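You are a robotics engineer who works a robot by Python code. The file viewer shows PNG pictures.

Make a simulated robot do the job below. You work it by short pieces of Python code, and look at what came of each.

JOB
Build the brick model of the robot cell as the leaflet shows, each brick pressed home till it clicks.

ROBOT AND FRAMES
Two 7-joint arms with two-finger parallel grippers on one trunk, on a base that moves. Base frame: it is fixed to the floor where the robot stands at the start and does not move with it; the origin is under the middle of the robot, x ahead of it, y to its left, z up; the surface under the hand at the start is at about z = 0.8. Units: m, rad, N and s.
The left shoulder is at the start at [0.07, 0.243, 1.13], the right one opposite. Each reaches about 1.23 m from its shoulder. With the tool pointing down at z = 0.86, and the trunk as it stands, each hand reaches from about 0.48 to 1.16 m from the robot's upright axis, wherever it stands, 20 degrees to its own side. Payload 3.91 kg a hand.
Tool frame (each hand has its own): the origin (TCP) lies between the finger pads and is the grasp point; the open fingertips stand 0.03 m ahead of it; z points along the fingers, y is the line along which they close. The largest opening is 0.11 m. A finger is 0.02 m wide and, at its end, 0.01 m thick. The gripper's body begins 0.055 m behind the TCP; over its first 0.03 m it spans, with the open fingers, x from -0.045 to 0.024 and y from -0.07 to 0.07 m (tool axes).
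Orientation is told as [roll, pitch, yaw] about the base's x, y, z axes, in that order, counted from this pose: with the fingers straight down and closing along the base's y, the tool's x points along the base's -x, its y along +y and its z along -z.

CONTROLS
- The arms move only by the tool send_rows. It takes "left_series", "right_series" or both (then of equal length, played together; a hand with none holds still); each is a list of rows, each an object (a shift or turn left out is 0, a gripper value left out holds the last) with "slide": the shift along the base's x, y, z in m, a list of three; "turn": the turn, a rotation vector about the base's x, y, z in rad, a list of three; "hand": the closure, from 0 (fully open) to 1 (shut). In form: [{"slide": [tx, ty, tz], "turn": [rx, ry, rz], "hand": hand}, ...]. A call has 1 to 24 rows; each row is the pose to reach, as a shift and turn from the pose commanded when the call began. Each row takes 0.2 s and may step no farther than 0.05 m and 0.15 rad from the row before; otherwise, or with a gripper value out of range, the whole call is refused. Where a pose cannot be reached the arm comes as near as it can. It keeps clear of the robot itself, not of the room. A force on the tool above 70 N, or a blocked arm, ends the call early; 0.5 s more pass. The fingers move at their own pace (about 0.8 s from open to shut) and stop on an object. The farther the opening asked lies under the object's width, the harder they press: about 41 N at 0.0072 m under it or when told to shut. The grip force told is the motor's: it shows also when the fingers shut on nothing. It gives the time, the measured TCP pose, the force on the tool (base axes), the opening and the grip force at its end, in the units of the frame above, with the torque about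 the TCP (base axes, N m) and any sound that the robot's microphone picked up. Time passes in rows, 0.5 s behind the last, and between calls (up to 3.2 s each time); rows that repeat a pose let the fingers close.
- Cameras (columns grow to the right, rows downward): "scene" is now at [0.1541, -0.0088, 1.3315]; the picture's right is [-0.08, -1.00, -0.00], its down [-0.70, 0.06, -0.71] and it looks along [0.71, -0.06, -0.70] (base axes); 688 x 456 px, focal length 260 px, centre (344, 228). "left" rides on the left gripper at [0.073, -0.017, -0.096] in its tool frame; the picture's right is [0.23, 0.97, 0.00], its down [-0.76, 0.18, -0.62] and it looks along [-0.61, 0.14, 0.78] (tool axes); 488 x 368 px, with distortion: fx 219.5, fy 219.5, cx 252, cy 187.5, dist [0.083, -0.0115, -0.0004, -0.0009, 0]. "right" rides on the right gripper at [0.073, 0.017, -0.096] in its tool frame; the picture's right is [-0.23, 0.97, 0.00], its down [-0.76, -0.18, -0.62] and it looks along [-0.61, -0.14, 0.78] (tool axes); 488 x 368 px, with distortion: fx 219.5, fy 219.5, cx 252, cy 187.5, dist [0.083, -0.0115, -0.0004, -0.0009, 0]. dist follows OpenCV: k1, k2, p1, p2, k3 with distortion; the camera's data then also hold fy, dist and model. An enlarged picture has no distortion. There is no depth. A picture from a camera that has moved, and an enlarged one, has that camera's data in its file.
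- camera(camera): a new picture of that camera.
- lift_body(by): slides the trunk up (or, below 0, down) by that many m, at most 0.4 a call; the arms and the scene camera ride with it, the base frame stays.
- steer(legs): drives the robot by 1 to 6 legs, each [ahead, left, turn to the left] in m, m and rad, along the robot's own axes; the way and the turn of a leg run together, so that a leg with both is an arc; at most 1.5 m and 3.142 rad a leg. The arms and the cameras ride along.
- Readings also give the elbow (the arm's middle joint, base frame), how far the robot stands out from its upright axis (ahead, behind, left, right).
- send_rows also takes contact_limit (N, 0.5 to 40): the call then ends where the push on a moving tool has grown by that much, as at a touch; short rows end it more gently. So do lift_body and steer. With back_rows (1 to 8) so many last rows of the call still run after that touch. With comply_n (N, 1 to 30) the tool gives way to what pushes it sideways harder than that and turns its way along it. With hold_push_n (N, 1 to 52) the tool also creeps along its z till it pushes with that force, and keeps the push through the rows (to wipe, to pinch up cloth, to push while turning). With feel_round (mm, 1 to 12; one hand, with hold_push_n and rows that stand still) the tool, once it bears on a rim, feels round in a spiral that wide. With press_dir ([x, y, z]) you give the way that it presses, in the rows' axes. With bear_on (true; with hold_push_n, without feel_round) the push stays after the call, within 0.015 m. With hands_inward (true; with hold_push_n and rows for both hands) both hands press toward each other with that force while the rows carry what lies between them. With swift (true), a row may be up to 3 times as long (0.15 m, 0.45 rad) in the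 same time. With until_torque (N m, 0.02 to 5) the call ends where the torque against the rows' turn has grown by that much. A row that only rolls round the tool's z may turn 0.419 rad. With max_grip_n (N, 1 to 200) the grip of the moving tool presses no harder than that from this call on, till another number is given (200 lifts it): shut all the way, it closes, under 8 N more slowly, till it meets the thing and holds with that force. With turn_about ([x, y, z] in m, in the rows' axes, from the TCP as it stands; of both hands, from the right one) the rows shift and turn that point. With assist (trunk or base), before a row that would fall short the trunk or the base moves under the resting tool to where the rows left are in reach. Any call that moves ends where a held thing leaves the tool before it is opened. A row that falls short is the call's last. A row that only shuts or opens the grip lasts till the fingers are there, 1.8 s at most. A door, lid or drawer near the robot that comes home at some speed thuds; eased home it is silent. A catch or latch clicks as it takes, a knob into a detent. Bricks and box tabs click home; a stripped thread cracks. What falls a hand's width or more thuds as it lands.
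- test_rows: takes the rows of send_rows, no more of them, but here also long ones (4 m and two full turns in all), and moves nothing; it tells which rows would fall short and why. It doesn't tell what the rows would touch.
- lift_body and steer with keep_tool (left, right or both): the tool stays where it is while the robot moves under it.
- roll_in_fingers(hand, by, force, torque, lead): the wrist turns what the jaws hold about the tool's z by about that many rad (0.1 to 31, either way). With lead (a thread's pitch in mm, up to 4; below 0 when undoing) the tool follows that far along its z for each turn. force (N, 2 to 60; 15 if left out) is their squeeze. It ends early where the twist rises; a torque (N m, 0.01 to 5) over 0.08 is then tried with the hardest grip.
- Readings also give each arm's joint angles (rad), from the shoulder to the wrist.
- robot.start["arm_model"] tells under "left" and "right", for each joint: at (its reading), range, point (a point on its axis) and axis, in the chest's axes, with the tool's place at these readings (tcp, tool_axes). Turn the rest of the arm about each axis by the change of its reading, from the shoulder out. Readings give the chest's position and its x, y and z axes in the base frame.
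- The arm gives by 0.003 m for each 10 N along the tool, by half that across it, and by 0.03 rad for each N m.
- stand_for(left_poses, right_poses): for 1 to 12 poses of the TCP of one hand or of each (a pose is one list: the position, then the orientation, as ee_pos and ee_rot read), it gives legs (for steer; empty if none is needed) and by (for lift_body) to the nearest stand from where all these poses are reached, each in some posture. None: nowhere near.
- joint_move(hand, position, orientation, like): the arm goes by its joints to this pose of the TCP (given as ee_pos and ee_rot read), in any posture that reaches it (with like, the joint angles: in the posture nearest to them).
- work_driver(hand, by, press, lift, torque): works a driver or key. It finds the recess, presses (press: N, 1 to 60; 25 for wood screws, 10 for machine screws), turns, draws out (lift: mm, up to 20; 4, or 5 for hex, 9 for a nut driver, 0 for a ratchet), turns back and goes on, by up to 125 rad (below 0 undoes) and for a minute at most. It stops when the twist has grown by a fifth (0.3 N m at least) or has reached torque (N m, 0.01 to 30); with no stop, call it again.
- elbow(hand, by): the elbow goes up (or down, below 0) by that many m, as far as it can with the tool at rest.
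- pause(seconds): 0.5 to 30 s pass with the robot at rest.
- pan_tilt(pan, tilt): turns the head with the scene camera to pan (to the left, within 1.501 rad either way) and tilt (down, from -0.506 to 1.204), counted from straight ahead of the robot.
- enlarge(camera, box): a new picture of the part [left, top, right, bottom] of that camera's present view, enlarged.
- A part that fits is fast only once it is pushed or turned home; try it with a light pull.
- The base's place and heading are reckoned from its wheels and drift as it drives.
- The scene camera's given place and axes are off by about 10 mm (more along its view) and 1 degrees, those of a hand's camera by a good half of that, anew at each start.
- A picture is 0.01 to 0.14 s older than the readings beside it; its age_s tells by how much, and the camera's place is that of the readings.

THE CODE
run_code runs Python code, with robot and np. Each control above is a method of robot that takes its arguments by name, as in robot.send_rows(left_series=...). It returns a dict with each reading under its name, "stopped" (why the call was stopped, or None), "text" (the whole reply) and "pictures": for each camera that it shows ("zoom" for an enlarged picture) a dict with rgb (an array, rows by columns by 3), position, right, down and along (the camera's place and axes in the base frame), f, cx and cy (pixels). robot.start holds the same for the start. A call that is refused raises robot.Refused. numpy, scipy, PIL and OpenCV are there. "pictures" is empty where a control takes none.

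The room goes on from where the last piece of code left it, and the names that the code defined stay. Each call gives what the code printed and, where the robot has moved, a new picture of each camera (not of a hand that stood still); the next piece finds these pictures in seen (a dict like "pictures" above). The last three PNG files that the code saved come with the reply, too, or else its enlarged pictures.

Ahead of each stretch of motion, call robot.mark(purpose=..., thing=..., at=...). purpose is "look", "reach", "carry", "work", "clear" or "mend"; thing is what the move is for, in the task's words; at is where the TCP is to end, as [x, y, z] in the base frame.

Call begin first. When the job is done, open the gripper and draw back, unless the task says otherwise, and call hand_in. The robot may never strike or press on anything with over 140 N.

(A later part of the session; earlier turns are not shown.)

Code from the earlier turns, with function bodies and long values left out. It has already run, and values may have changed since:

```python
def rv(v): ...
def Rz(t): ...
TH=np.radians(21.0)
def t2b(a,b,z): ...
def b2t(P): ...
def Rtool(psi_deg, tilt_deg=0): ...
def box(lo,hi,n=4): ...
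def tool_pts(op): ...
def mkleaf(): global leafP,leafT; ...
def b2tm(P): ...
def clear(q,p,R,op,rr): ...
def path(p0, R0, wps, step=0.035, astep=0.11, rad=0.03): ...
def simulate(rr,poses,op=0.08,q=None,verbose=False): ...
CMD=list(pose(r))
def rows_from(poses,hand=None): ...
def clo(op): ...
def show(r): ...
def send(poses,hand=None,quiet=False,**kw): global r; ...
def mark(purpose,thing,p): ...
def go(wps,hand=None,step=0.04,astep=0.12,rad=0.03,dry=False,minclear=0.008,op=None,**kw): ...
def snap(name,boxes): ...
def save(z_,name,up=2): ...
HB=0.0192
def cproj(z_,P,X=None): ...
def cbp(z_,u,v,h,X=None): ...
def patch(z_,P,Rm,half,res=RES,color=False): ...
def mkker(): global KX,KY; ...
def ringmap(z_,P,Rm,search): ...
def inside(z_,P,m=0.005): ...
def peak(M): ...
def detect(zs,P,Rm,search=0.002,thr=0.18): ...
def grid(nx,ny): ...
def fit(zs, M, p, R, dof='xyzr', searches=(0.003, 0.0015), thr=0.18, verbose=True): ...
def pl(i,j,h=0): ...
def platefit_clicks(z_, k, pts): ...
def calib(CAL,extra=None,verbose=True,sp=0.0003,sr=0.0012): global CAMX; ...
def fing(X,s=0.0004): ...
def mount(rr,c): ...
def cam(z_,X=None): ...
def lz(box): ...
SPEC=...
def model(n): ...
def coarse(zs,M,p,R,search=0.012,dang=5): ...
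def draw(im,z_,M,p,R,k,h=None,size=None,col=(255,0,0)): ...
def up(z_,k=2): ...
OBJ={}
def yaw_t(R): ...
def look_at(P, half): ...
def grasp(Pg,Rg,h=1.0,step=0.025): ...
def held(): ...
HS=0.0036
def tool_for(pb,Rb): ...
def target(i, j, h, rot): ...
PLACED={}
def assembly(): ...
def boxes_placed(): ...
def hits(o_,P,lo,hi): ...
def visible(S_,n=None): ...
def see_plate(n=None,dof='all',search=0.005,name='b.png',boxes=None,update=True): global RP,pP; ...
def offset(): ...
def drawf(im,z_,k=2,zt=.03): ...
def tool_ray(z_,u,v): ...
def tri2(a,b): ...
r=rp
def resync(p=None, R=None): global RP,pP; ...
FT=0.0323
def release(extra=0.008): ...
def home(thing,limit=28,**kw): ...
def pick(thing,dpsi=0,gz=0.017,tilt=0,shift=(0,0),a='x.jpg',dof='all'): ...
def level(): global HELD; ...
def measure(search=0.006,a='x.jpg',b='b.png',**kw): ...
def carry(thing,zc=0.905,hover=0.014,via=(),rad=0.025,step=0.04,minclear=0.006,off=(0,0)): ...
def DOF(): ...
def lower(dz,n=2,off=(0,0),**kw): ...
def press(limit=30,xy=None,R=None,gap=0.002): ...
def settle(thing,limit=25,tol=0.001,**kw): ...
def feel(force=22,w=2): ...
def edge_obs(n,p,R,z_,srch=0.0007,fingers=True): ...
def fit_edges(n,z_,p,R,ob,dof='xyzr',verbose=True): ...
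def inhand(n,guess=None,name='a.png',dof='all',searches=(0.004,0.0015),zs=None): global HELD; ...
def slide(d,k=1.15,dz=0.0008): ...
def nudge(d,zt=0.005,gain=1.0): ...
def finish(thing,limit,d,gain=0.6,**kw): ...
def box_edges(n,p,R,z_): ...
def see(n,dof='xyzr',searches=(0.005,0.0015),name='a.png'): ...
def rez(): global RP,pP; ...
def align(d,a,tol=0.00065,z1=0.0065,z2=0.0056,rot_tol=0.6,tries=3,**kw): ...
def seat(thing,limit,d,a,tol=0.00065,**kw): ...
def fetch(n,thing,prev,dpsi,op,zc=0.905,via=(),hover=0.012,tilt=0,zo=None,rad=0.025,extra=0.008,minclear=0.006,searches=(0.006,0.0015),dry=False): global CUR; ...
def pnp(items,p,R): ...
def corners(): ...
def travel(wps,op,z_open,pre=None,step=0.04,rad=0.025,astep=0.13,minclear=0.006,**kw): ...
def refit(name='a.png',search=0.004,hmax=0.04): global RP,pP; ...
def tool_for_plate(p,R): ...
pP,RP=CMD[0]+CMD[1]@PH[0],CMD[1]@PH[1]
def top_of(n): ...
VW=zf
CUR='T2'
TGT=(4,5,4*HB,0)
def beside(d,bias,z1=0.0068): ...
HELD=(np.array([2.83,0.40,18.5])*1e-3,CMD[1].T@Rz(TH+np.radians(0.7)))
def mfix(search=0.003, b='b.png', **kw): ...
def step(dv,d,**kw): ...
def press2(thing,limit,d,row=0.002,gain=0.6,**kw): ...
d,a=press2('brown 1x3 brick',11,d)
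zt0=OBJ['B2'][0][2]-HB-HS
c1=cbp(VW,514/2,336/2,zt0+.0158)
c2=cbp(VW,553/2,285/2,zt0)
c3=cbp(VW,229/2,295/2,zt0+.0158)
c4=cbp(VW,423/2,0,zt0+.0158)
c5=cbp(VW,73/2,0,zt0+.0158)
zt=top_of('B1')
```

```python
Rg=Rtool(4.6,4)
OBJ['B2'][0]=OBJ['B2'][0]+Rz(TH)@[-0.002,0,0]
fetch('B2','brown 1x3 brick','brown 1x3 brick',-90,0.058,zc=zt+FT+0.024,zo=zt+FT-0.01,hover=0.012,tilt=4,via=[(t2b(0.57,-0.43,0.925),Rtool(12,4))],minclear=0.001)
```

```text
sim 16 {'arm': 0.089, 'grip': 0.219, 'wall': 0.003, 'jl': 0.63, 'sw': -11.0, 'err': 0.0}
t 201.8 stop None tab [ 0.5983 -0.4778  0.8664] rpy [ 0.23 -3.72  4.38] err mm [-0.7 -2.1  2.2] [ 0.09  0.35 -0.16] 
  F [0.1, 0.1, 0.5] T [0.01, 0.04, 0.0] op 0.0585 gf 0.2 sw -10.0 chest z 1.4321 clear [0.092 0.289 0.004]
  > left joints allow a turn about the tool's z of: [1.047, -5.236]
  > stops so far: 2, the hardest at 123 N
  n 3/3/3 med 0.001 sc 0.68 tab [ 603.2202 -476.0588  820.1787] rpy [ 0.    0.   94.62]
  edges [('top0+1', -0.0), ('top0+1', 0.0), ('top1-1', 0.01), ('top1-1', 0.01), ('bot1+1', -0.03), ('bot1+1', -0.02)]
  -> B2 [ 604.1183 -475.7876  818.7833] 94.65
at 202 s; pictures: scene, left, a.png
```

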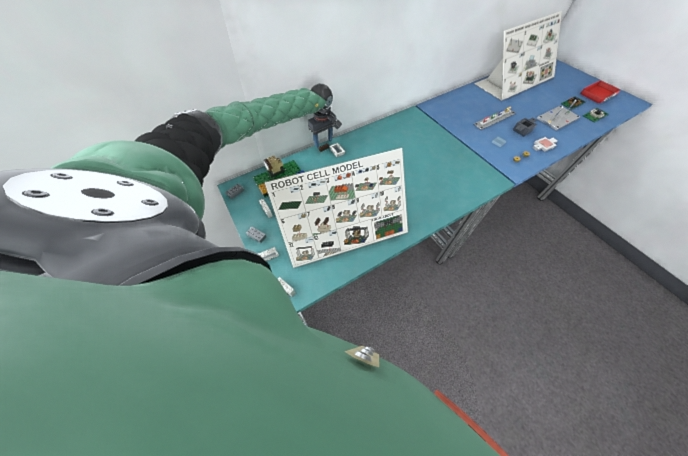

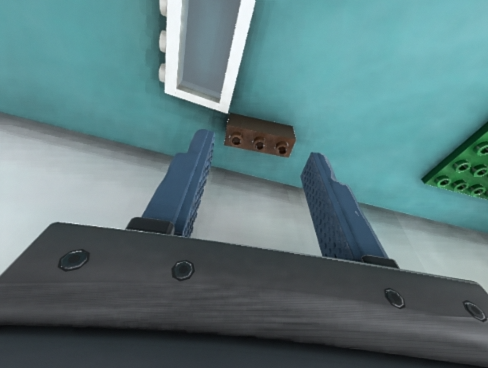

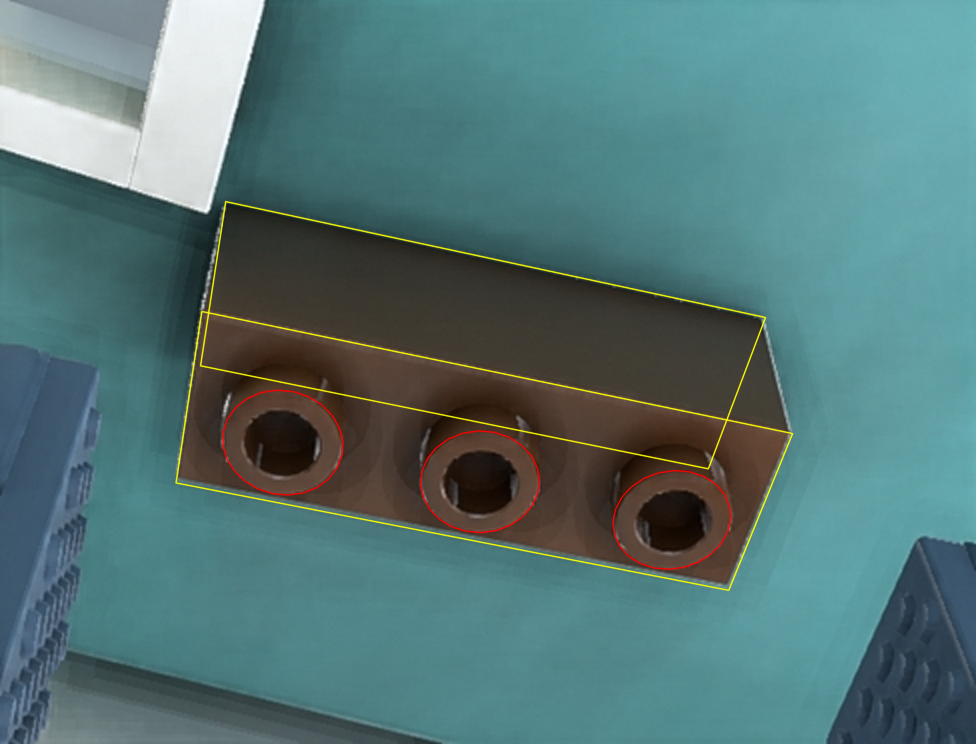

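```python
VW2=lz([130,0,290,130]);save(VW2,'b.png',2);VW2['zt']=0.8195-HB-HS
OBJ['B2'][0]=t2b(0.6036,-0.4759,0.8195)
pick('brown 1x3 brick',-90,gz=0.017,tilt=4,shift=(0,0.0028),a='a.png',dof='xyzr')
assert 0.044<r['left_opening']<0.049
p,R=held();print('tips rel brick',(R.T@(CMD[0]+CMD[1]@[0,0,FT]-p)*1e3).round(1))
```

```text
t 203.8 stop None tab [ 0.5964 -0.4785  0.8368] rpy [ 0.23 -3.55  4.55] err mm [-1.3 -2.6  0.4] [ 0.01  0.5  -0.08] 
  F [-0.3, 0.6, 0.3] T [-0.04, -0.01, 0.03] op 0.0462 gf 41.0 sw -10.0 chest z 1.432 clear [0.077 0.297 0.006]
  > left_mean force: [0.07, -0.05, 0.45]
  > left joints allow a turn about the tool's z of: [1.047, -5.236]
  > stops so far: 2, the hardest at 123 N
  edges [('top1-1', 0.01), ('top1-1', 0.04), ('bot1+1', -0.01), ('bot1+1', -0.02)]
  studs 3 [-4.56  0.23 16.04] in tool mm [-4.96  0.35 16.62] rpy [ 0.    0.   94.64]
tips rel brick [ -0.3   3.8 -16. ]
at 204 s; pictures: scene, left, b.png, a.png
```

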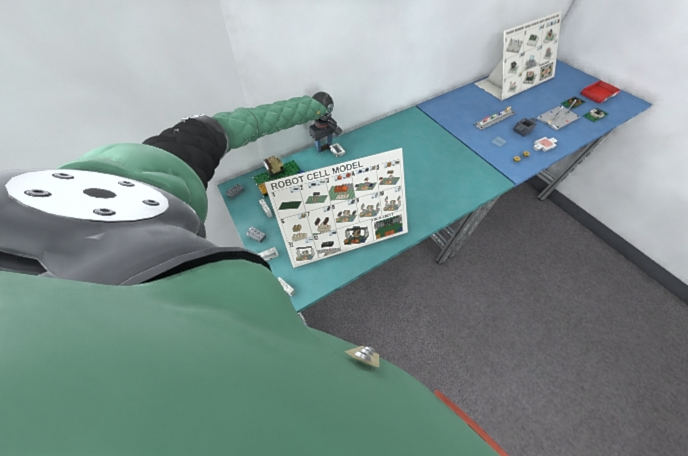

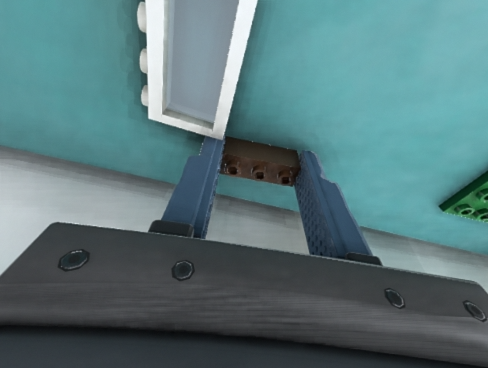

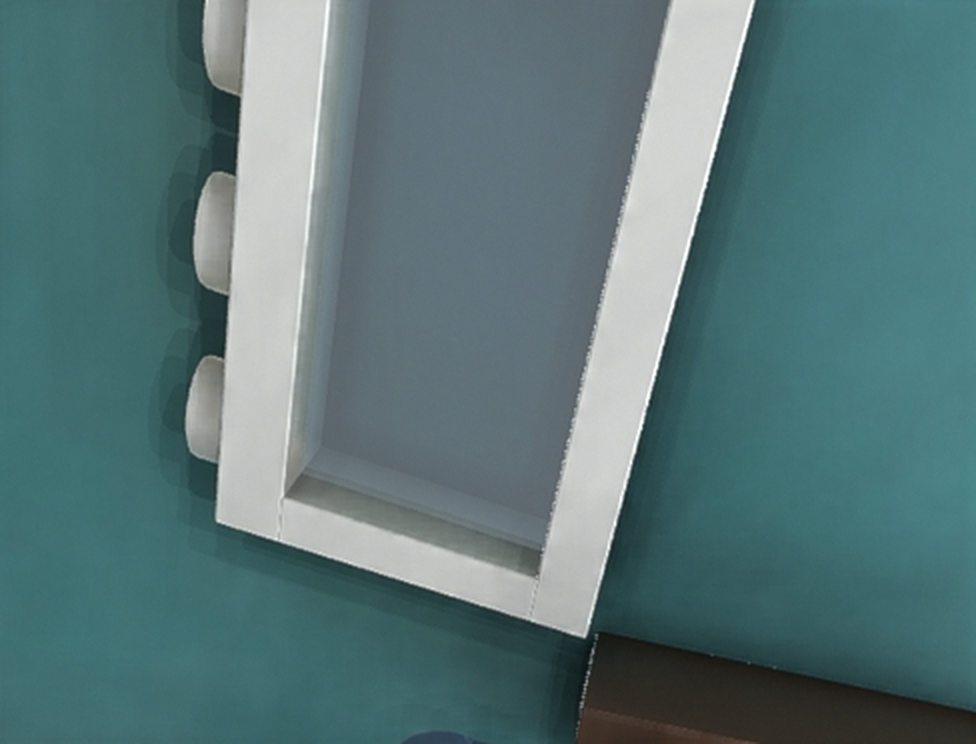

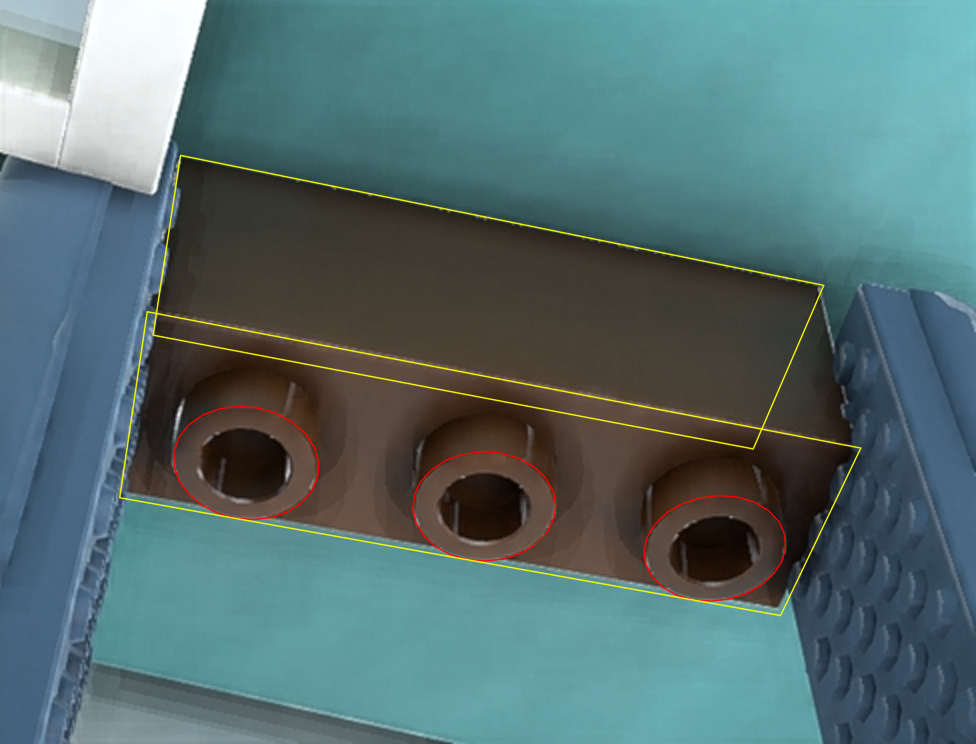

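```python
TGT=(7,5,4*HB,180)
HELD=(np.array([-4.65,0.28,16.2])*1e-3,HELD[1])
carry('brown 1x3 brick',zc=0.895,hover=0.026,off=(0,-0.001),via=[(t2b(0.565,-0.43,0.925),Rtool(18,4))],minclear=0.002)
d,a=measure(a='a.png',b='b.png')
```

```text
sim 15 {'arm': 0.09, 'grip': 0.233, 'wall': 0.004, 'jl': 0.63, 'sw': 6.0, 'err': 0.0}
t 207.4 stop None tab [ 0.5663 -0.266   0.9254] rpy [ 0.52 -4.01 89.98] err mm [-0.3 -4.3 -0.2] [-0.18  0.48 -0.44] 
  F [-0.4, -0.6, -0.2] T [0.01, -0.01, -0.03] op 0.0462 gf 41.2 sw 6.0 chest z 1.4318 clear [0.172 0.234 0.024]
  > left joints allow a turn about the tool's z of: [2.618, -3.316]
  > stops so far: 2, the hardest at 123 N
  edges [('top1-1', -0.2), ('top1-1', -0.0), ('bot1+1', 0.04), ('bot1+1', -0.03)]
  studs 3 [-4.58  0.25 16.08] in tool mm [-4.4   0.2  15.76] rpy [   0.     -0.   -179.86]
  n 45/48/48 med 0.107 sc 0.62 tab [ 544.3457 -230.7004  807.5591] rpy [ 0.01 -0.45  0.63]
offset of underside from home mm [-0.1  -2.16 25.68] deg [-0.01  0.45 -0.49]
at 207 s; pictures: scene, left, a.png, b.png
```

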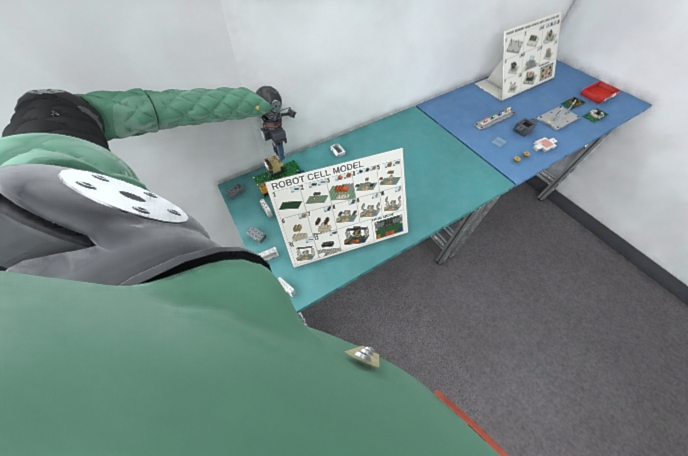

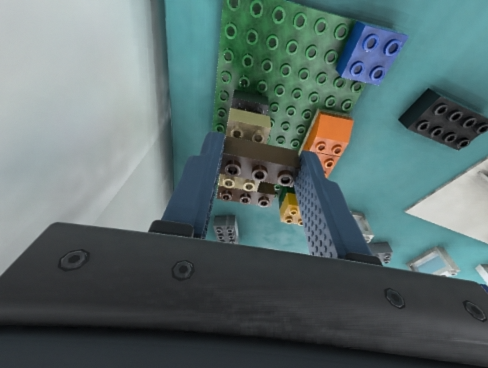

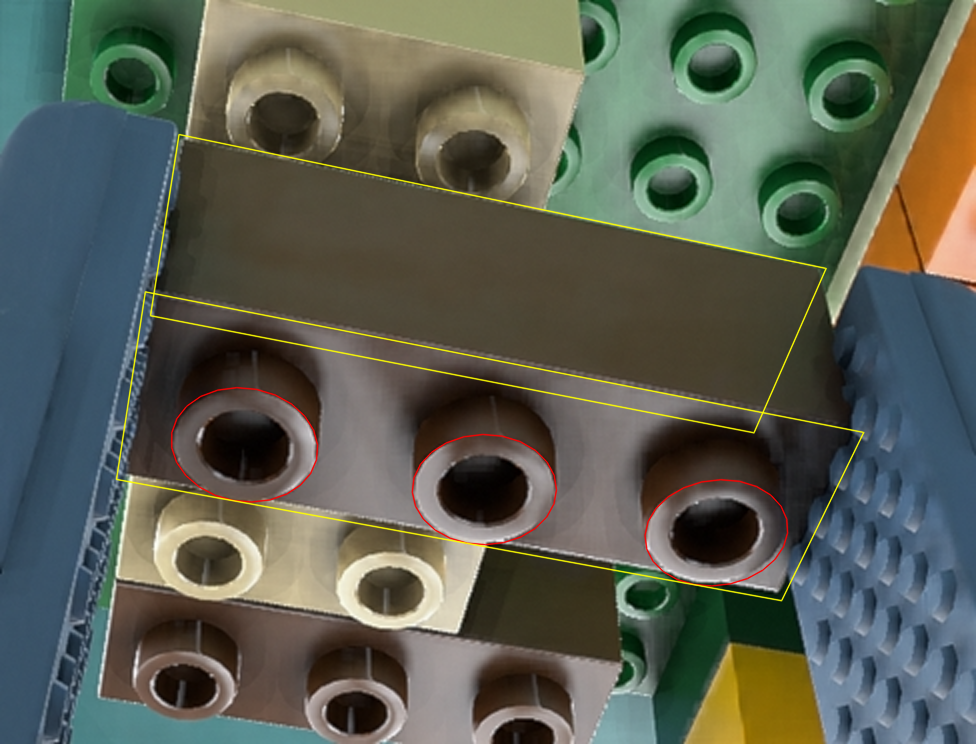

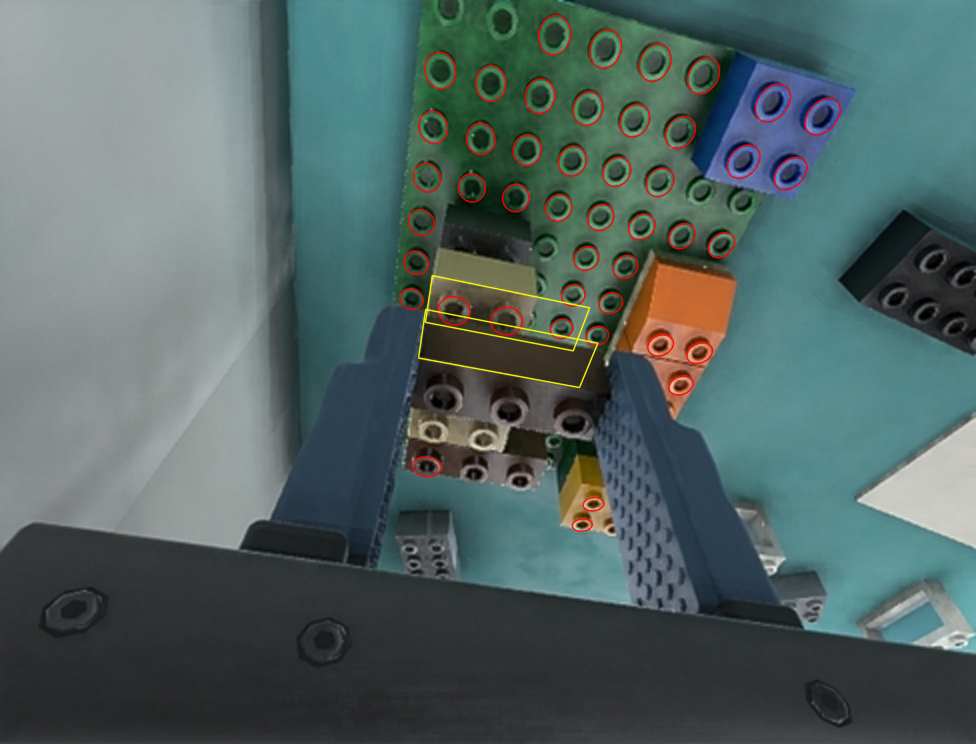

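```python
HELD=(np.array([-4.55,0.25,16.0])*1e-3,HELD[1]);d,a=offset()
def beside(d,bias,z1=0.0068,**kw):
    dv=np.r_[-d[:2]+bias,z1-d[2]];p0=CMD[0].copy();R=CMD[1].copy();d0=d
    n=max(2,int(np.ceil(-dv[2]/0.005)))
    send([(p0+RP@np.r_[dv[:2],dv[2]*(k/n if k>1 else 0.4/n)],R) for k in range(1,n+1)],quiet=True,contact_limit=5)
    if r['stopped']: CMD[0]=np.r_[CMD[0][:2],r['left_ee_pos'][2]]
    d,a=mfix(0.004,**kw);print('   asked',(dv*1e3).round(2),'got',((d-d0)*1e3).round(2),'F',r['left_force']);return d,a
d,a=beside(d,np.array([0,-0.0010]),z1=0.0065)
if not r['stopped'] and np.hypot(*d[:2])>0.0006:
    d,a=step(np.r_[-d[0],-d[1]+0.0001,0.0058-d[2]],d)
if not r['stopped'] and np.hypot(*d[:2])<=0.0006:
    d,a=press2('brown 1x3 brick',11,d)
```

```text
offset of underside from home mm [-0.15 -2.   25.45] deg [-0.01  0.45 -0.49]
  studs moved in hand [ 0.   -0.05 -0.  ] 0.27
  n 38/41/41 med 0.120 sc 0.62 tab [ 544.3852 -231.5732  807.2978] rpy [ 0.49 -0.16  0.22]
offset of underside from home mm [-0.17  0.56  7.08] deg [-0.49  0.16 -0.08]
   asked [  0.15   1.   -18.95] got [ -0.02   2.56 -18.37] F [-0.4, 0.2, 0.0]
t 210.8 stop stopped in row 7 (left hand): the force on the tool changed by as much as was asked; the commanded pose now lies on the row's line, as far along as the tool got tab [ 0.5674 -0.2642  0.9009] rpy [ 0.17 -3.78 90.38] err mm [-0.1 -3.   7.6] [-0.27  0.08 -0.06] 
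  F [0.8, -0.7, 2.0] T [0.02, -0.02, -0.01] op 0.0462 gf 41.3 sw 6.0 chest z 1.4317 clear [0.163 0.238 0.023]
  > left joints allow a turn about the tool's z of: [2.618, -3.316]
  > heard: click
  > stops so far: 2, the hardest at 123 N
  > stopped in row 7 (left hand): the force on the tool changed by as much as was asked; the commanded pose now lies on the row's line, as far along as the tool got
  studs moved in hand [-0.   -0.03  0.  ] 0.27
  n 40/42/42 med 0.127 sc 0.63 tab [ 544.3661 -231.2192  808.0787] rpy [ 0.44 -0.1   0.23]
offset of underside from home mm [-0.14 -0.25  0.02] deg [-0.44  0.1  -0.09]
HOME B2
at 211 s; pictures: scene, left, a.png, b.png
```

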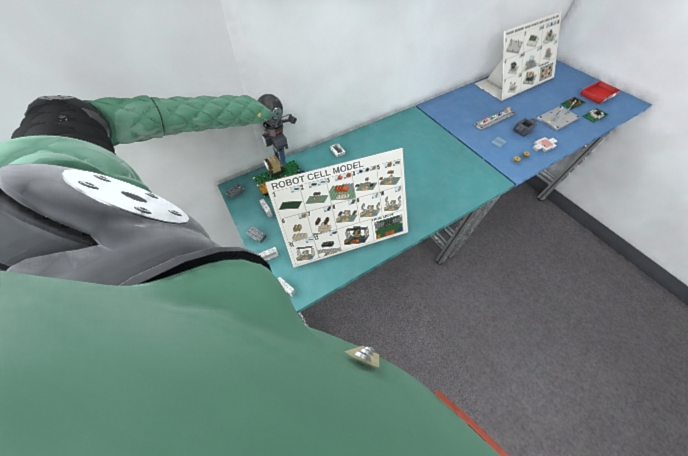

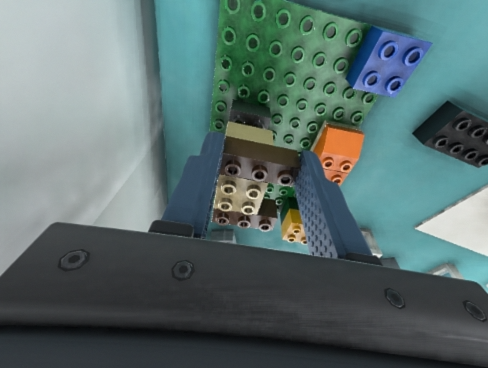

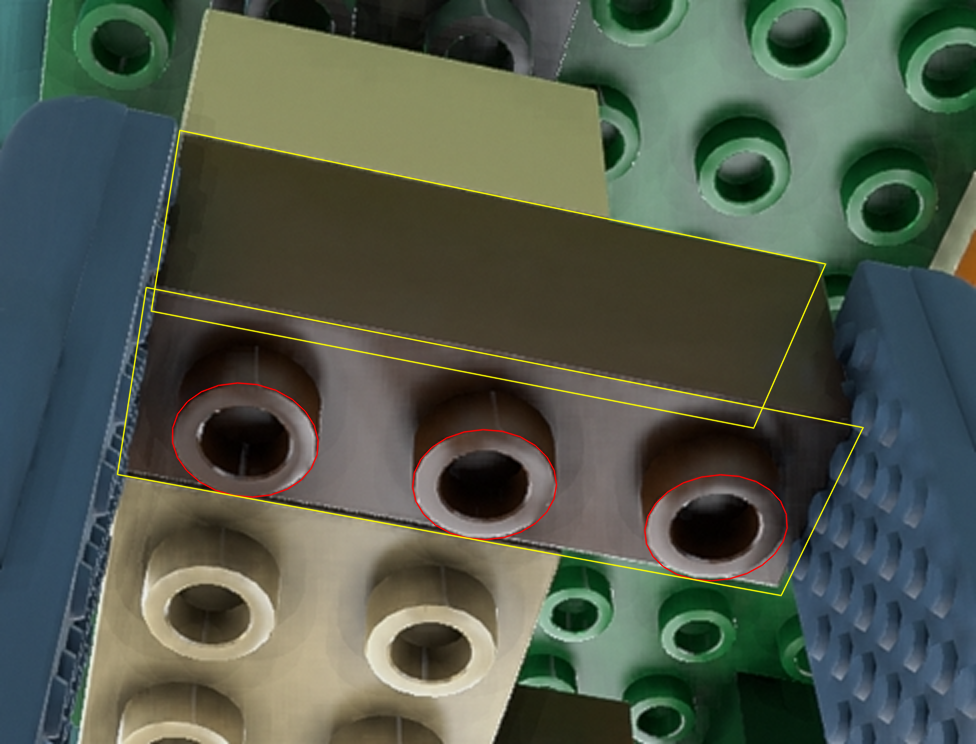

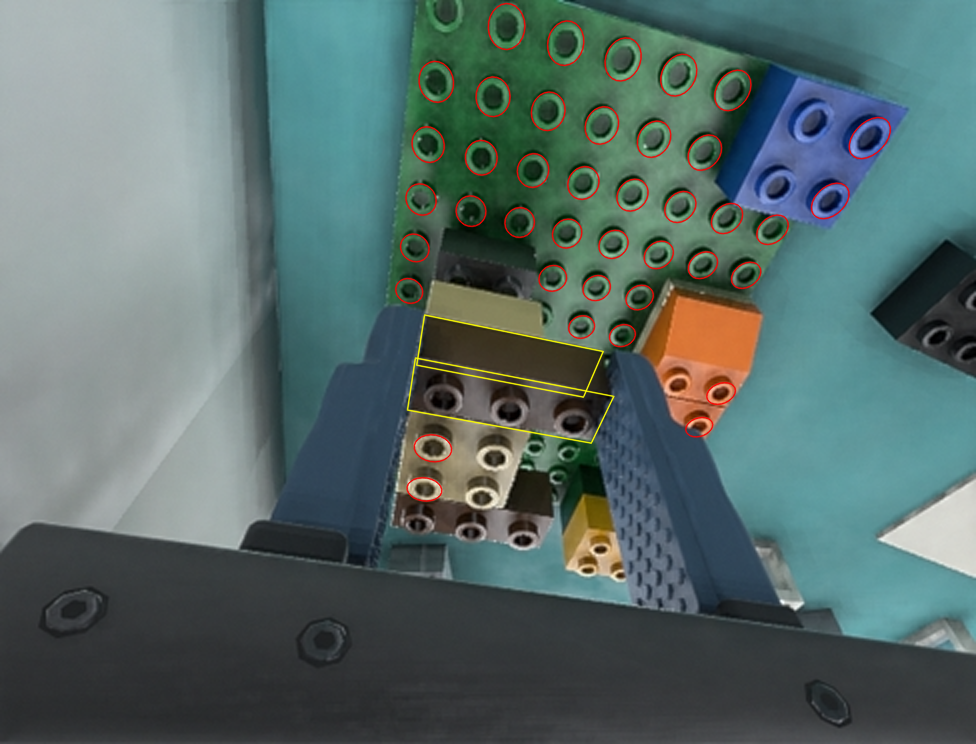

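```python
zt=top_of('B2');print(b2t(OBJ['G1'][0]),yaw_t(OBJ['G1'][1]))
fetch('G1','grey 2x4 brick','brown 1x3 brick',0,0.045,zc=zt+FT+0.028,zo=zt+FT+0.003,hover=0.012,searches=(0.007,0.0015))
```

```text
[ 0.5679 -0.0488  0.8216] 105.22255514497316
sim 9 {'arm': 0.172, 'grip': 0.212, 'wall': 0.017, 'jl': 0.73, 'sw': 39.0, 'err': 0.0}
t 214.0 stop None tab [ 0.5674 -0.0488  0.8669] rpy [  0.46   0.34 104.94] err mm [-0.5 -0.1  2.6] [-0.55  0.17 -0.29] 
  F [0.3, 0.3, 0.4] T [0.0, 0.01, 0.0] op 0.045 gf 0.0 sw 39.0 chest z 1.4323 clear [0.22  0.249 0.017]
  > left joints allow a turn about the tool's z of: [2.793, -3.142]
  > stops so far: 2, the hardest at 123 N
  n 8/8/8 med 0.035 sc 0.76 tab [565.821  -49.6398 819.7798] rpy [  0.     0.   105.83]
  edges [('top0+1', -0.07), ('top0+1', -0.0), ('top1+1', -0.01), ('top1+1', -0.02)]
  -> G1 [565.8658 -49.6718 819.9044] 105.86
at 214 s; pictures: scene, left, a.png
```

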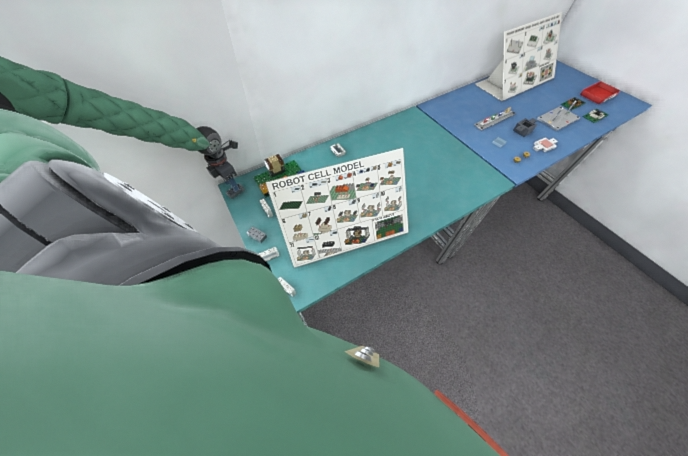

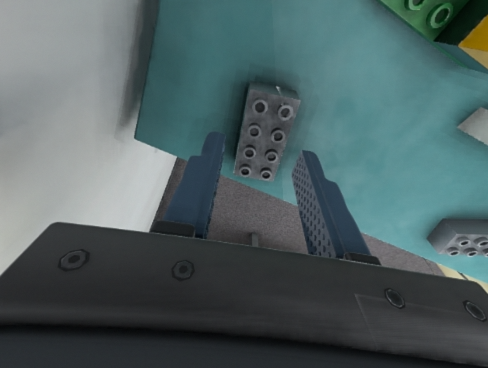

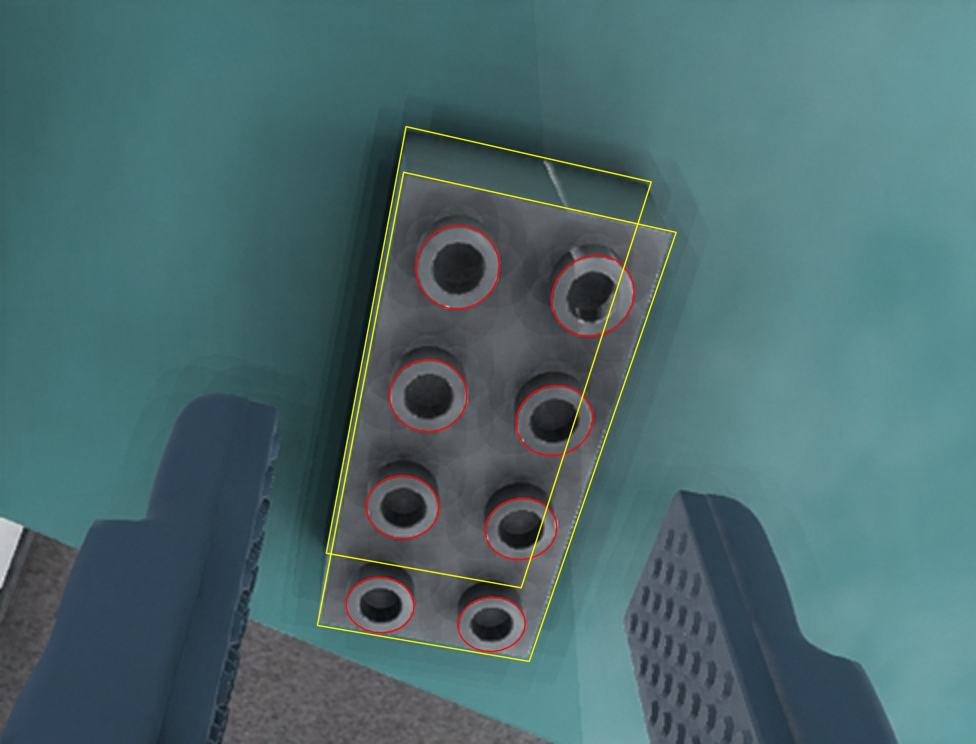

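```python
pick('grey 2x4 brick',0,gz=0.017,a='x.jpg')
assert 0.028<r['left_opening']<0.033 and HELD[0][2]>0.0148
level()
TGT=(0.5,5.5,HB,0)
carry('grey 2x4 brick',zc=0.872,hover=0.015,via=[(t2b(0.558,-0.10,0.885),Rtool(53,0))])
d,a=measure(a='a.png',b='b.png')
```

```text
t 215.8 stop None tab [ 0.5636 -0.0512  0.8395] rpy [  0.57   0.23 105.39] err mm [-1.8 -2.4  2.6] [-0.53  0.32 -0.47] 
  F [-0.1, 0.2, -0.2] T [-0.04, -0.01, 0.02] op 0.0305 gf 41.2 sw 38.0 chest z 1.4334 clear [0.212 0.256 0.019]
  > left_mean force: [0.08, 0.22, 0.03]
  > left joints allow a turn about the tool's z of: [2.793, -3.142]
  > stops so far: 2, the hardest at 123 N
  edges [('bot0-1', 0.02), ('bot0-1', -0.14), ('top0+1', 0.04), ('top0+1', -0.01), ('top1+1', 0.04), ('top1+1', 0.02)]
  studs 8 [-0.71  0.31 18.81] in tool mm [-0.97  0.4  19.21] rpy [  0.47  -1.   105.82]
sim 17 {'arm': 0.187, 'grip': 0.192, 'wall': 0.015, 'jl': 0.85, 'sw': 22.0, 'err': 0.0}
t 219.7 stop None tab [ 0.5726 -0.1538  0.863 ] rpy [0.06 0.11 0.03] err mm [-1.5 -3.1  2.6] [ 0.01  0.13 -0.25] 
  F [-0.7, 0.1, -0.5] T [0.01, -0.01, 0.0] op 0.0305 gf 40.9 sw 22.0 chest z 1.4317 clear [0.184 0.199 0.023]
  > left joints allow a turn about the tool's z of: [1.047, -4.887]
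  > stops so far: 2, the hardest at 123 N
  edges [('bot0-1', -0.03), ('bot0-1', 0.04), ('top0+1', -0.03), ('top0+1', -0.02), ('top1+1', 0.03), ('top1+1', -0.0)]
  studs 8 [-0.54  0.3  18.59] in tool mm [-0.46  0.28 18.41] rpy [-0.48 -0.67  0.21]
  n 24/24/25 med 0.061 sc 0.68 tab [ 544.8641 -232.4098  805.8916] rpy [ 0.19 -0.35  0.46]
offset of underside from home mm [-0.33  0.8  16.46] deg [-0.66 -0.32 -0.25]
at 220 s; pictures: scene, left, a.png, b.png
```

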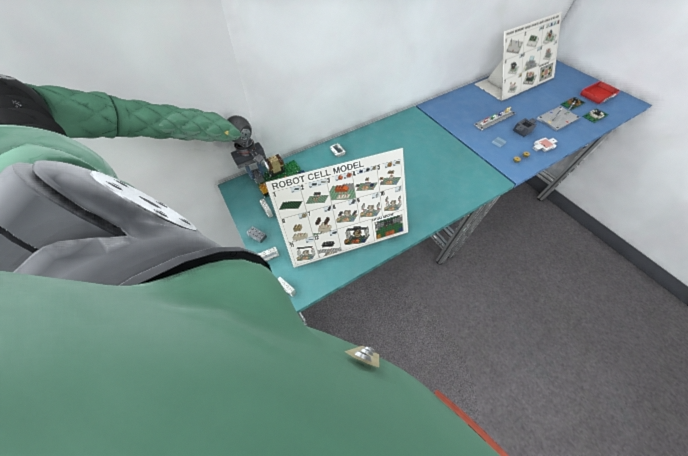

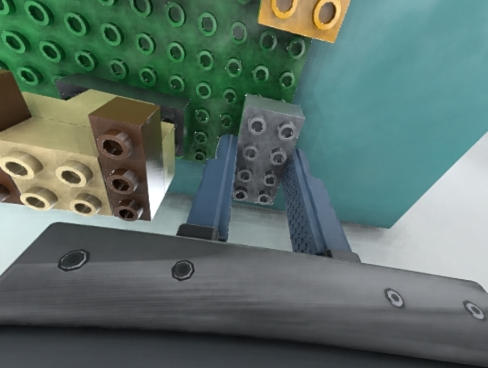

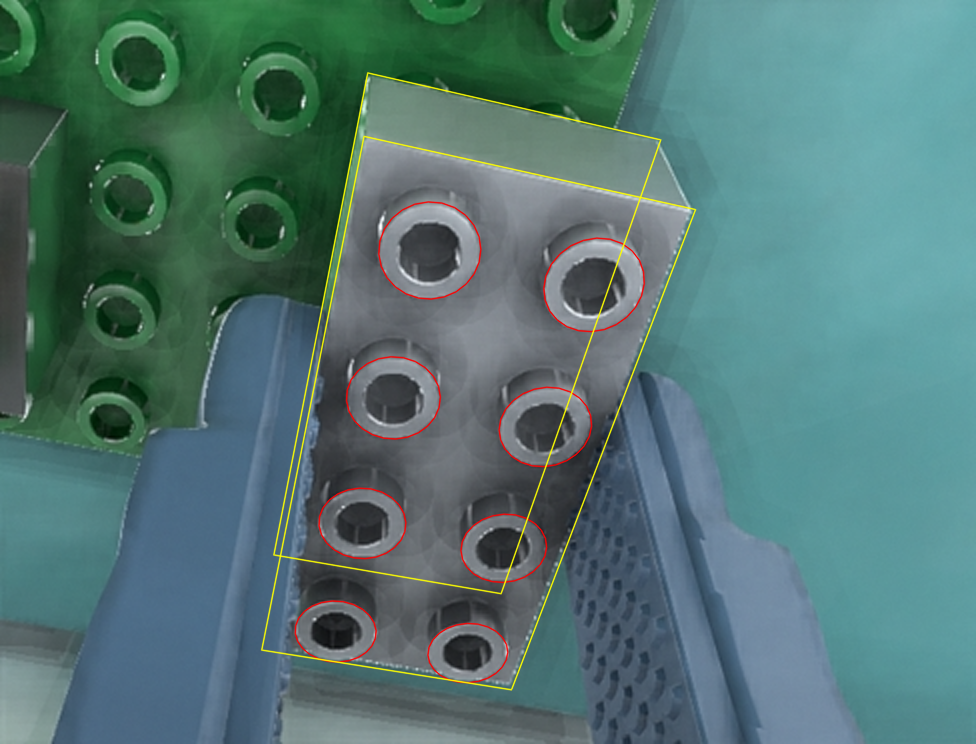

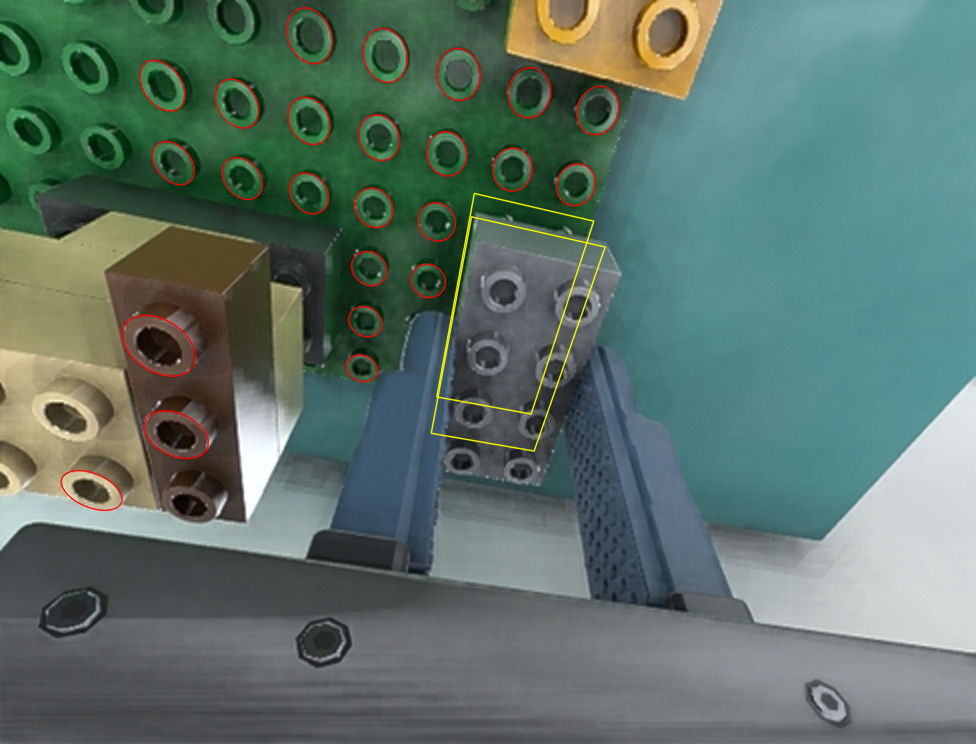

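```python
d,a=seat('grey 2x4 brick',28,d,a,rot_tol=1.0,tol=0.00055)
```

```text
edges [('bot0-1', 0.01), ('bot0-1', 0.01), ('top0+1', -0.06), ('top0+1', -0.01), ('top1+1', 0.01), ('top1+1', 0.0)]
  studs 8 [-0.6   0.33 18.69] in tool mm [-0.49  0.29 18.48] rpy [-0.55 -0.67  0.24]
  n 22/22/22 med 0.075 sc 0.67 tab [ 544.8232 -232.9181  806.791 ] rpy [ 0.27 -0.29  0.4 ]
offset of underside from home mm [-0.06  0.61  5.45] deg [-0.82 -0.38 -0.17]
   asked [ 0.3  -0.72 -9.96] got [  0.27  -0.19 -11.01]
  edges [('bot0-1', 0.01), ('bot0-1', 0.01), ('top0+1', -0.06), ('top0+1', -0.01), ('top1+1', 0.01), ('top1+1', 0.0)]
  studs 8 [-0.61  0.33 18.7 ] in tool mm [-0.5   0.29 18.49] rpy [-0.54 -0.68  0.24]
  n 22/22/22 med 0.092 sc 0.67 tab [ 545.1033 -233.7709  806.2529] rpy [ 0.26 -0.26  0.39]
offset of underside from home mm [-0.27  0.86  5.99] deg [-0.8  -0.42 -0.16]
   asked [ 0.06 -0.61  0.  ] got [-0.21  0.26  0.55] F [-0.3, 0.7, 0.2]
  edges [('bot0-1', 0.01), ('bot0-1', 0.01), ('top0+1', -0.02), ('top0+1', -0.02), ('top1+1', 0.0), ('top1+1', 0.0)]
  studs 8 [-0.61  0.33 18.72] in tool mm [-0.52  0.3  18.54] rpy [-0.5  -0.68  0.24]
  n 22/22/22 med 0.076 sc 0.67 tab [ 545.5079 -233.4926  806.183 ] rpy [ 0.24 -0.28  0.39]
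offset of underside from home mm [-0.39 -0.25  5.64] deg [-0.74 -0.4  -0.15]
   asked [ 0.27 -0.86 -0.39] got [-0.12 -1.11 -0.35] F [-0.4, 0.0, -0.3]
t 223.4 stop stopped in row 6 (left hand): the force on the tool changed by as much as was asked; the commanded pose now lies on the row's line, as far along as the tool got tab [ 0.5756 -0.1569  0.8462] rpy [ 0.4   0.34 -0.03] err mm [ 0.8 -3.3 14.2] [ 0.25  0.47 -0.3 ] 
  F [0.9, -1.1, 4.3] T [0.07, -0.01, 0.03] op 0.0305 gf 41.2 sw 22.0 chest z 1.4305 clear [0.182 0.209 0.02 ]
  > left joints allow a turn about the tool's z of: [1.047, -4.887]
  > heard: click
  > stops so far: 2, the hardest at 123 N
  > stopped in row 6 (left hand): the force on the tool changed by as much as was asked; the commanded pose now lies on the row's line, as far along as the tool got
  edges [('bot0-1', 0.01), ('bot0-1', 0.01), ('top0+1', -0.02), ('top0+1', -0.02), ('top1+1', -0.01), ('top1+1', 0.01)]
  studs 8 [-0.61  0.31 18.56] in tool mm [-0.51  0.28 18.38] rpy [-0.39 -0.52  0.25]
  n 20/20/20 med 0.067 sc 0.67 tab [ 544.9682 -233.3888  808.1533] rpy [ 0.01 -0.33  0.23]
offset of underside from home mm [ 0.05 -0.11 -0.23] deg [-0.39 -0.2   0.01]
HOME G1
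at 223 s; pictures: scene, left, b.png
```

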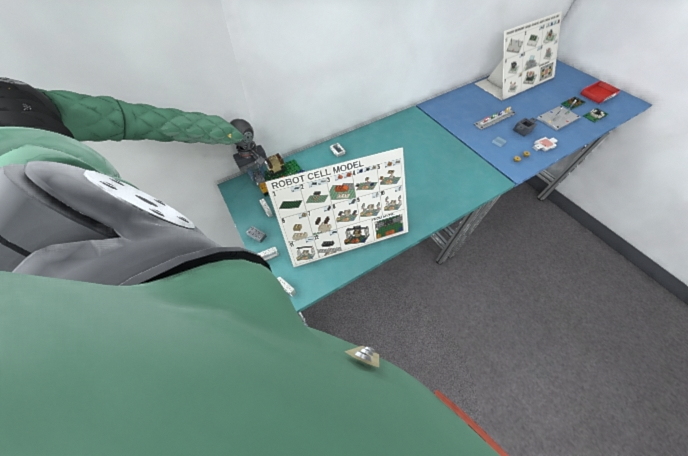

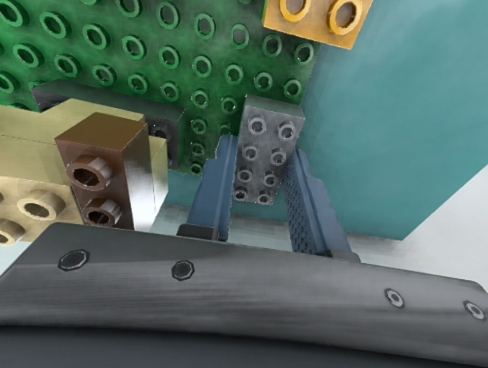

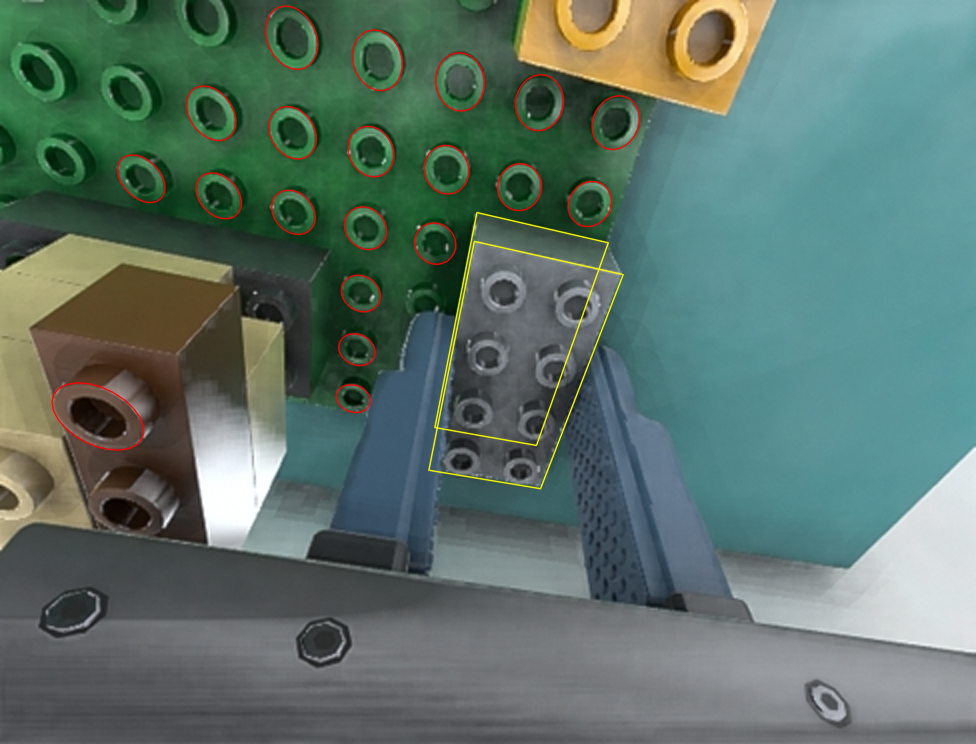

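```python
print(b2t(OBJ['G2'][0]),yaw_t(OBJ['G2'][1]))
fetch('G2','grey 2x4 brick','grey 2x4 brick',0,0.045,zc=0.897,zo=0.88,hover=0.012,searches=(0.007,0.0015))
```

```text
[ 0.3286 -0.047   0.8208] 26.569518092031412
sim 10 {'arm': 0.044, 'grip': 0.008, 'wall': 0.02, 'jl': 0.36, 'sw': 43.0, 'err': 0.0}
t 226.7 stop None tab [ 0.3279 -0.0484  0.8646] rpy [ 0.11  0.11 26.15] err mm [-0.2 -1.6  0.3] [-0.01  0.16 -0.42] 
  F [0.8, 0.4, -0.2] T [0.03, 0.06, 0.0] op 0.0453 gf 0.0 sw 43.0 chest z 1.4305 clear [0.044 0.009 0.155]
  > left joints allow a turn about the tool's z of: [2.094, -3.665]
  > stops so far: 2, the hardest at 123 N
  n 8/8/8 med 0.023 sc 0.77 tab [327.6934 -47.2446 821.4329] rpy [ 0.    0.   27.32]
  edges [('bot0-1', -0.6), ('bot0-1', -0.61), ('top0+1', -0.06), ('top0+1', -0.06), ('top1+1', -0.03), ('top1+1', 0.02)]
  -> G2 [327.6853 -47.2728 821.5761] 27.37
at 227 s; pictures: scene, left, a.png
```

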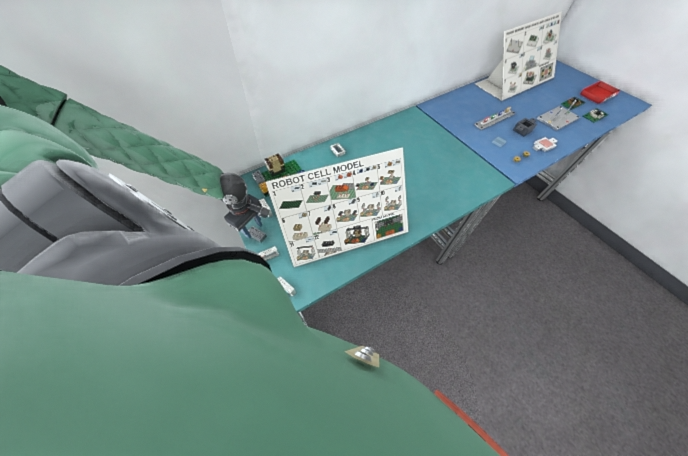

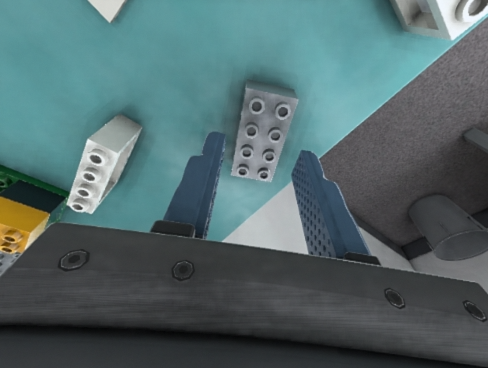

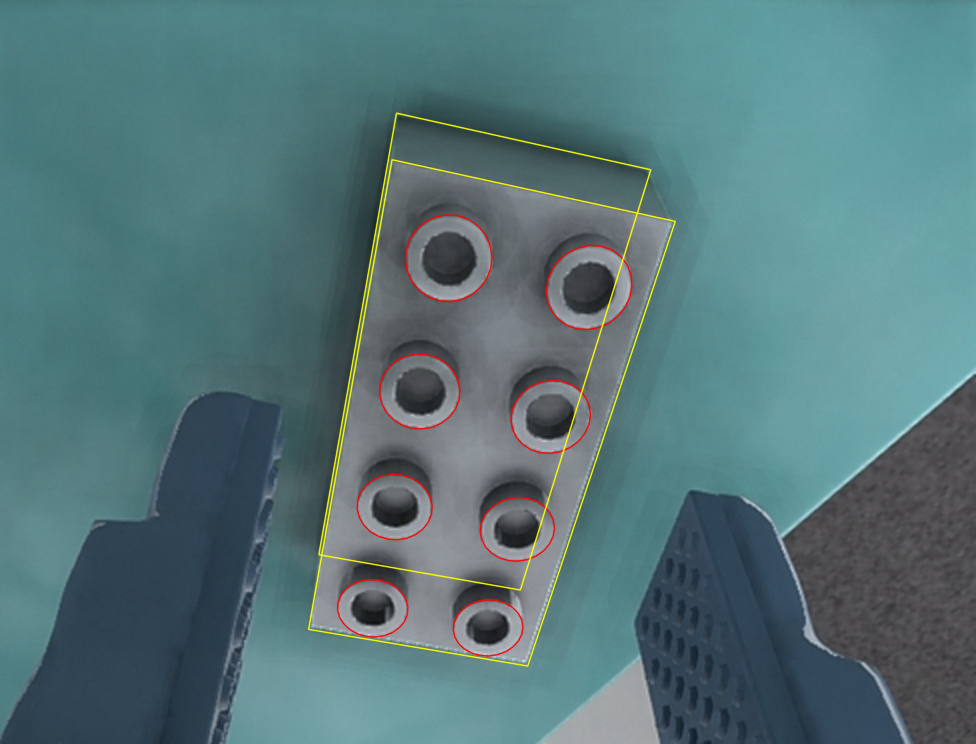

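```python
pp=path(*CMD,[(CMD[0]-[0,0,0.028],CMD[1])],step=0.01);q,o_=simulate(r,pp,op=0.045);print(o_);assert o_['grip']>0.006
pick('grey 2x4 brick',0,gz=0.017,a='x.jpg')
assert 0.028<r['left_opening']<0.033 and HELD[0][2]>0.0148
level()
TGT=(10.5,5.5,HB,0)
def carry2(thing,wps,hover=0.015,ztop=None,off=(0,0),minclear=0.006,rad=0.025):
    pb,Rb=target(*TGT);Pt,Rt=tool_for(pb,Rb)
    mark('carry',thing,Pt); Pt=Pt+RP@[off[0],off[1],0]
    ztop=max(ztop or 0,Pt[2]+hover+.02)
    travel([(p,Rt if R is None else R) for p,R in wps]+[(np.r_[Pt[:2],ztop],Rt),(Pt+[0,0,hover],Rt)],None,0,rad=rad,minclear=minclear)
carry2('grey 2x4 brick',[(t2b(0.335,-0.044,0.868),CMD[1]),(t2b(0.42,-0.06,0.915),Rtool(15,0)),(t2b(0.50,-0.19,0.94),Rtool(5,0))],ztop=0.94)
d,a=measure(a='a.png',b='b.png')
```

```text
{'arm': np.float64(0.046), 'grip': np.float64(0.012), 'wall': np.float64(0.154), 'jl': np.float64(0.4), 'sw': np.float64(43.0), 'err': np.float64(0.0)}
t 228.4 stop None tab [ 0.3256 -0.0497  0.8401] rpy [ 0.57  0.34 27.13] err mm [-1.3 -2.8  1.5] [ 0.13  0.66 -0.25] 
  F [-0.1, 0.8, -0.7] T [0.02, -0.01, -0.04] op 0.0299 gf 41.0 sw 42.0 chest z 1.4302 clear [0.045 0.018 0.155]
  > left_mean force: [0.22, 0.02, 0.01]
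  > left joints allow a turn about the tool's z of: [2.094, -3.665]
  > stops so far: 2, the hardest at 123 N
  edges [('bot0-1', -0.1), ('bot0-1', 0.01), ('top0+1', 0.01), ('top0+1', 0.01), ('top1+1', 0.11), ('top1+1', 0.0)]
  studs 8 [-1.02  0.26 18.2 ] in tool mm [-1.44  0.4  18.85] rpy [ 0.09 -0.92 27.07]
sim 14 {'arm': 0.05, 'grip': 0.017, 'wall': 0.02, 'jl': 0.41, 'sw': -1.0, 'err': 0.0}
t 231.6 stop None tab [ 0.5736 -0.3161  0.8584] rpy [0.34 0.06 0.2 ] err mm [-1.2 -3.  -1.6] [ 0.3   0.18 -0.34] 
  F [-0.2, -0.1, 0.0] T [-0.02, -0.04, -0.01] op 0.0299 gf 40.4 sw 1.0 chest z 1.4326 clear [0.138 0.235 0.022]
  > left joints allow a turn about the tool's z of: [1.047, -5.411]
  > stops so far: 2, the hardest at 123 N
  edges [('bot0-1', -0.0), ('bot0-1', -0.0), ('top0+1', -0.01), ('top0+1', -0.01), ('top1+1', 0.05), ('top1+1', -0.15)]
  studs 8 [-0.95  0.22 18.01] in tool mm [-1.05  0.24 18.15] rpy [-0.54 -0.54  0.18]
  n 25/26/26 med 0.093 sc 0.67 tab [ 545.4622 -234.1573  808.6051] rpy [-0.19 -0.1   0.34]
offset of underside from home mm [-0.8   0.3  13.77] deg [-0.34 -0.44 -0.16]
at 232 s; pictures: scene, left, a.png, b.png
```

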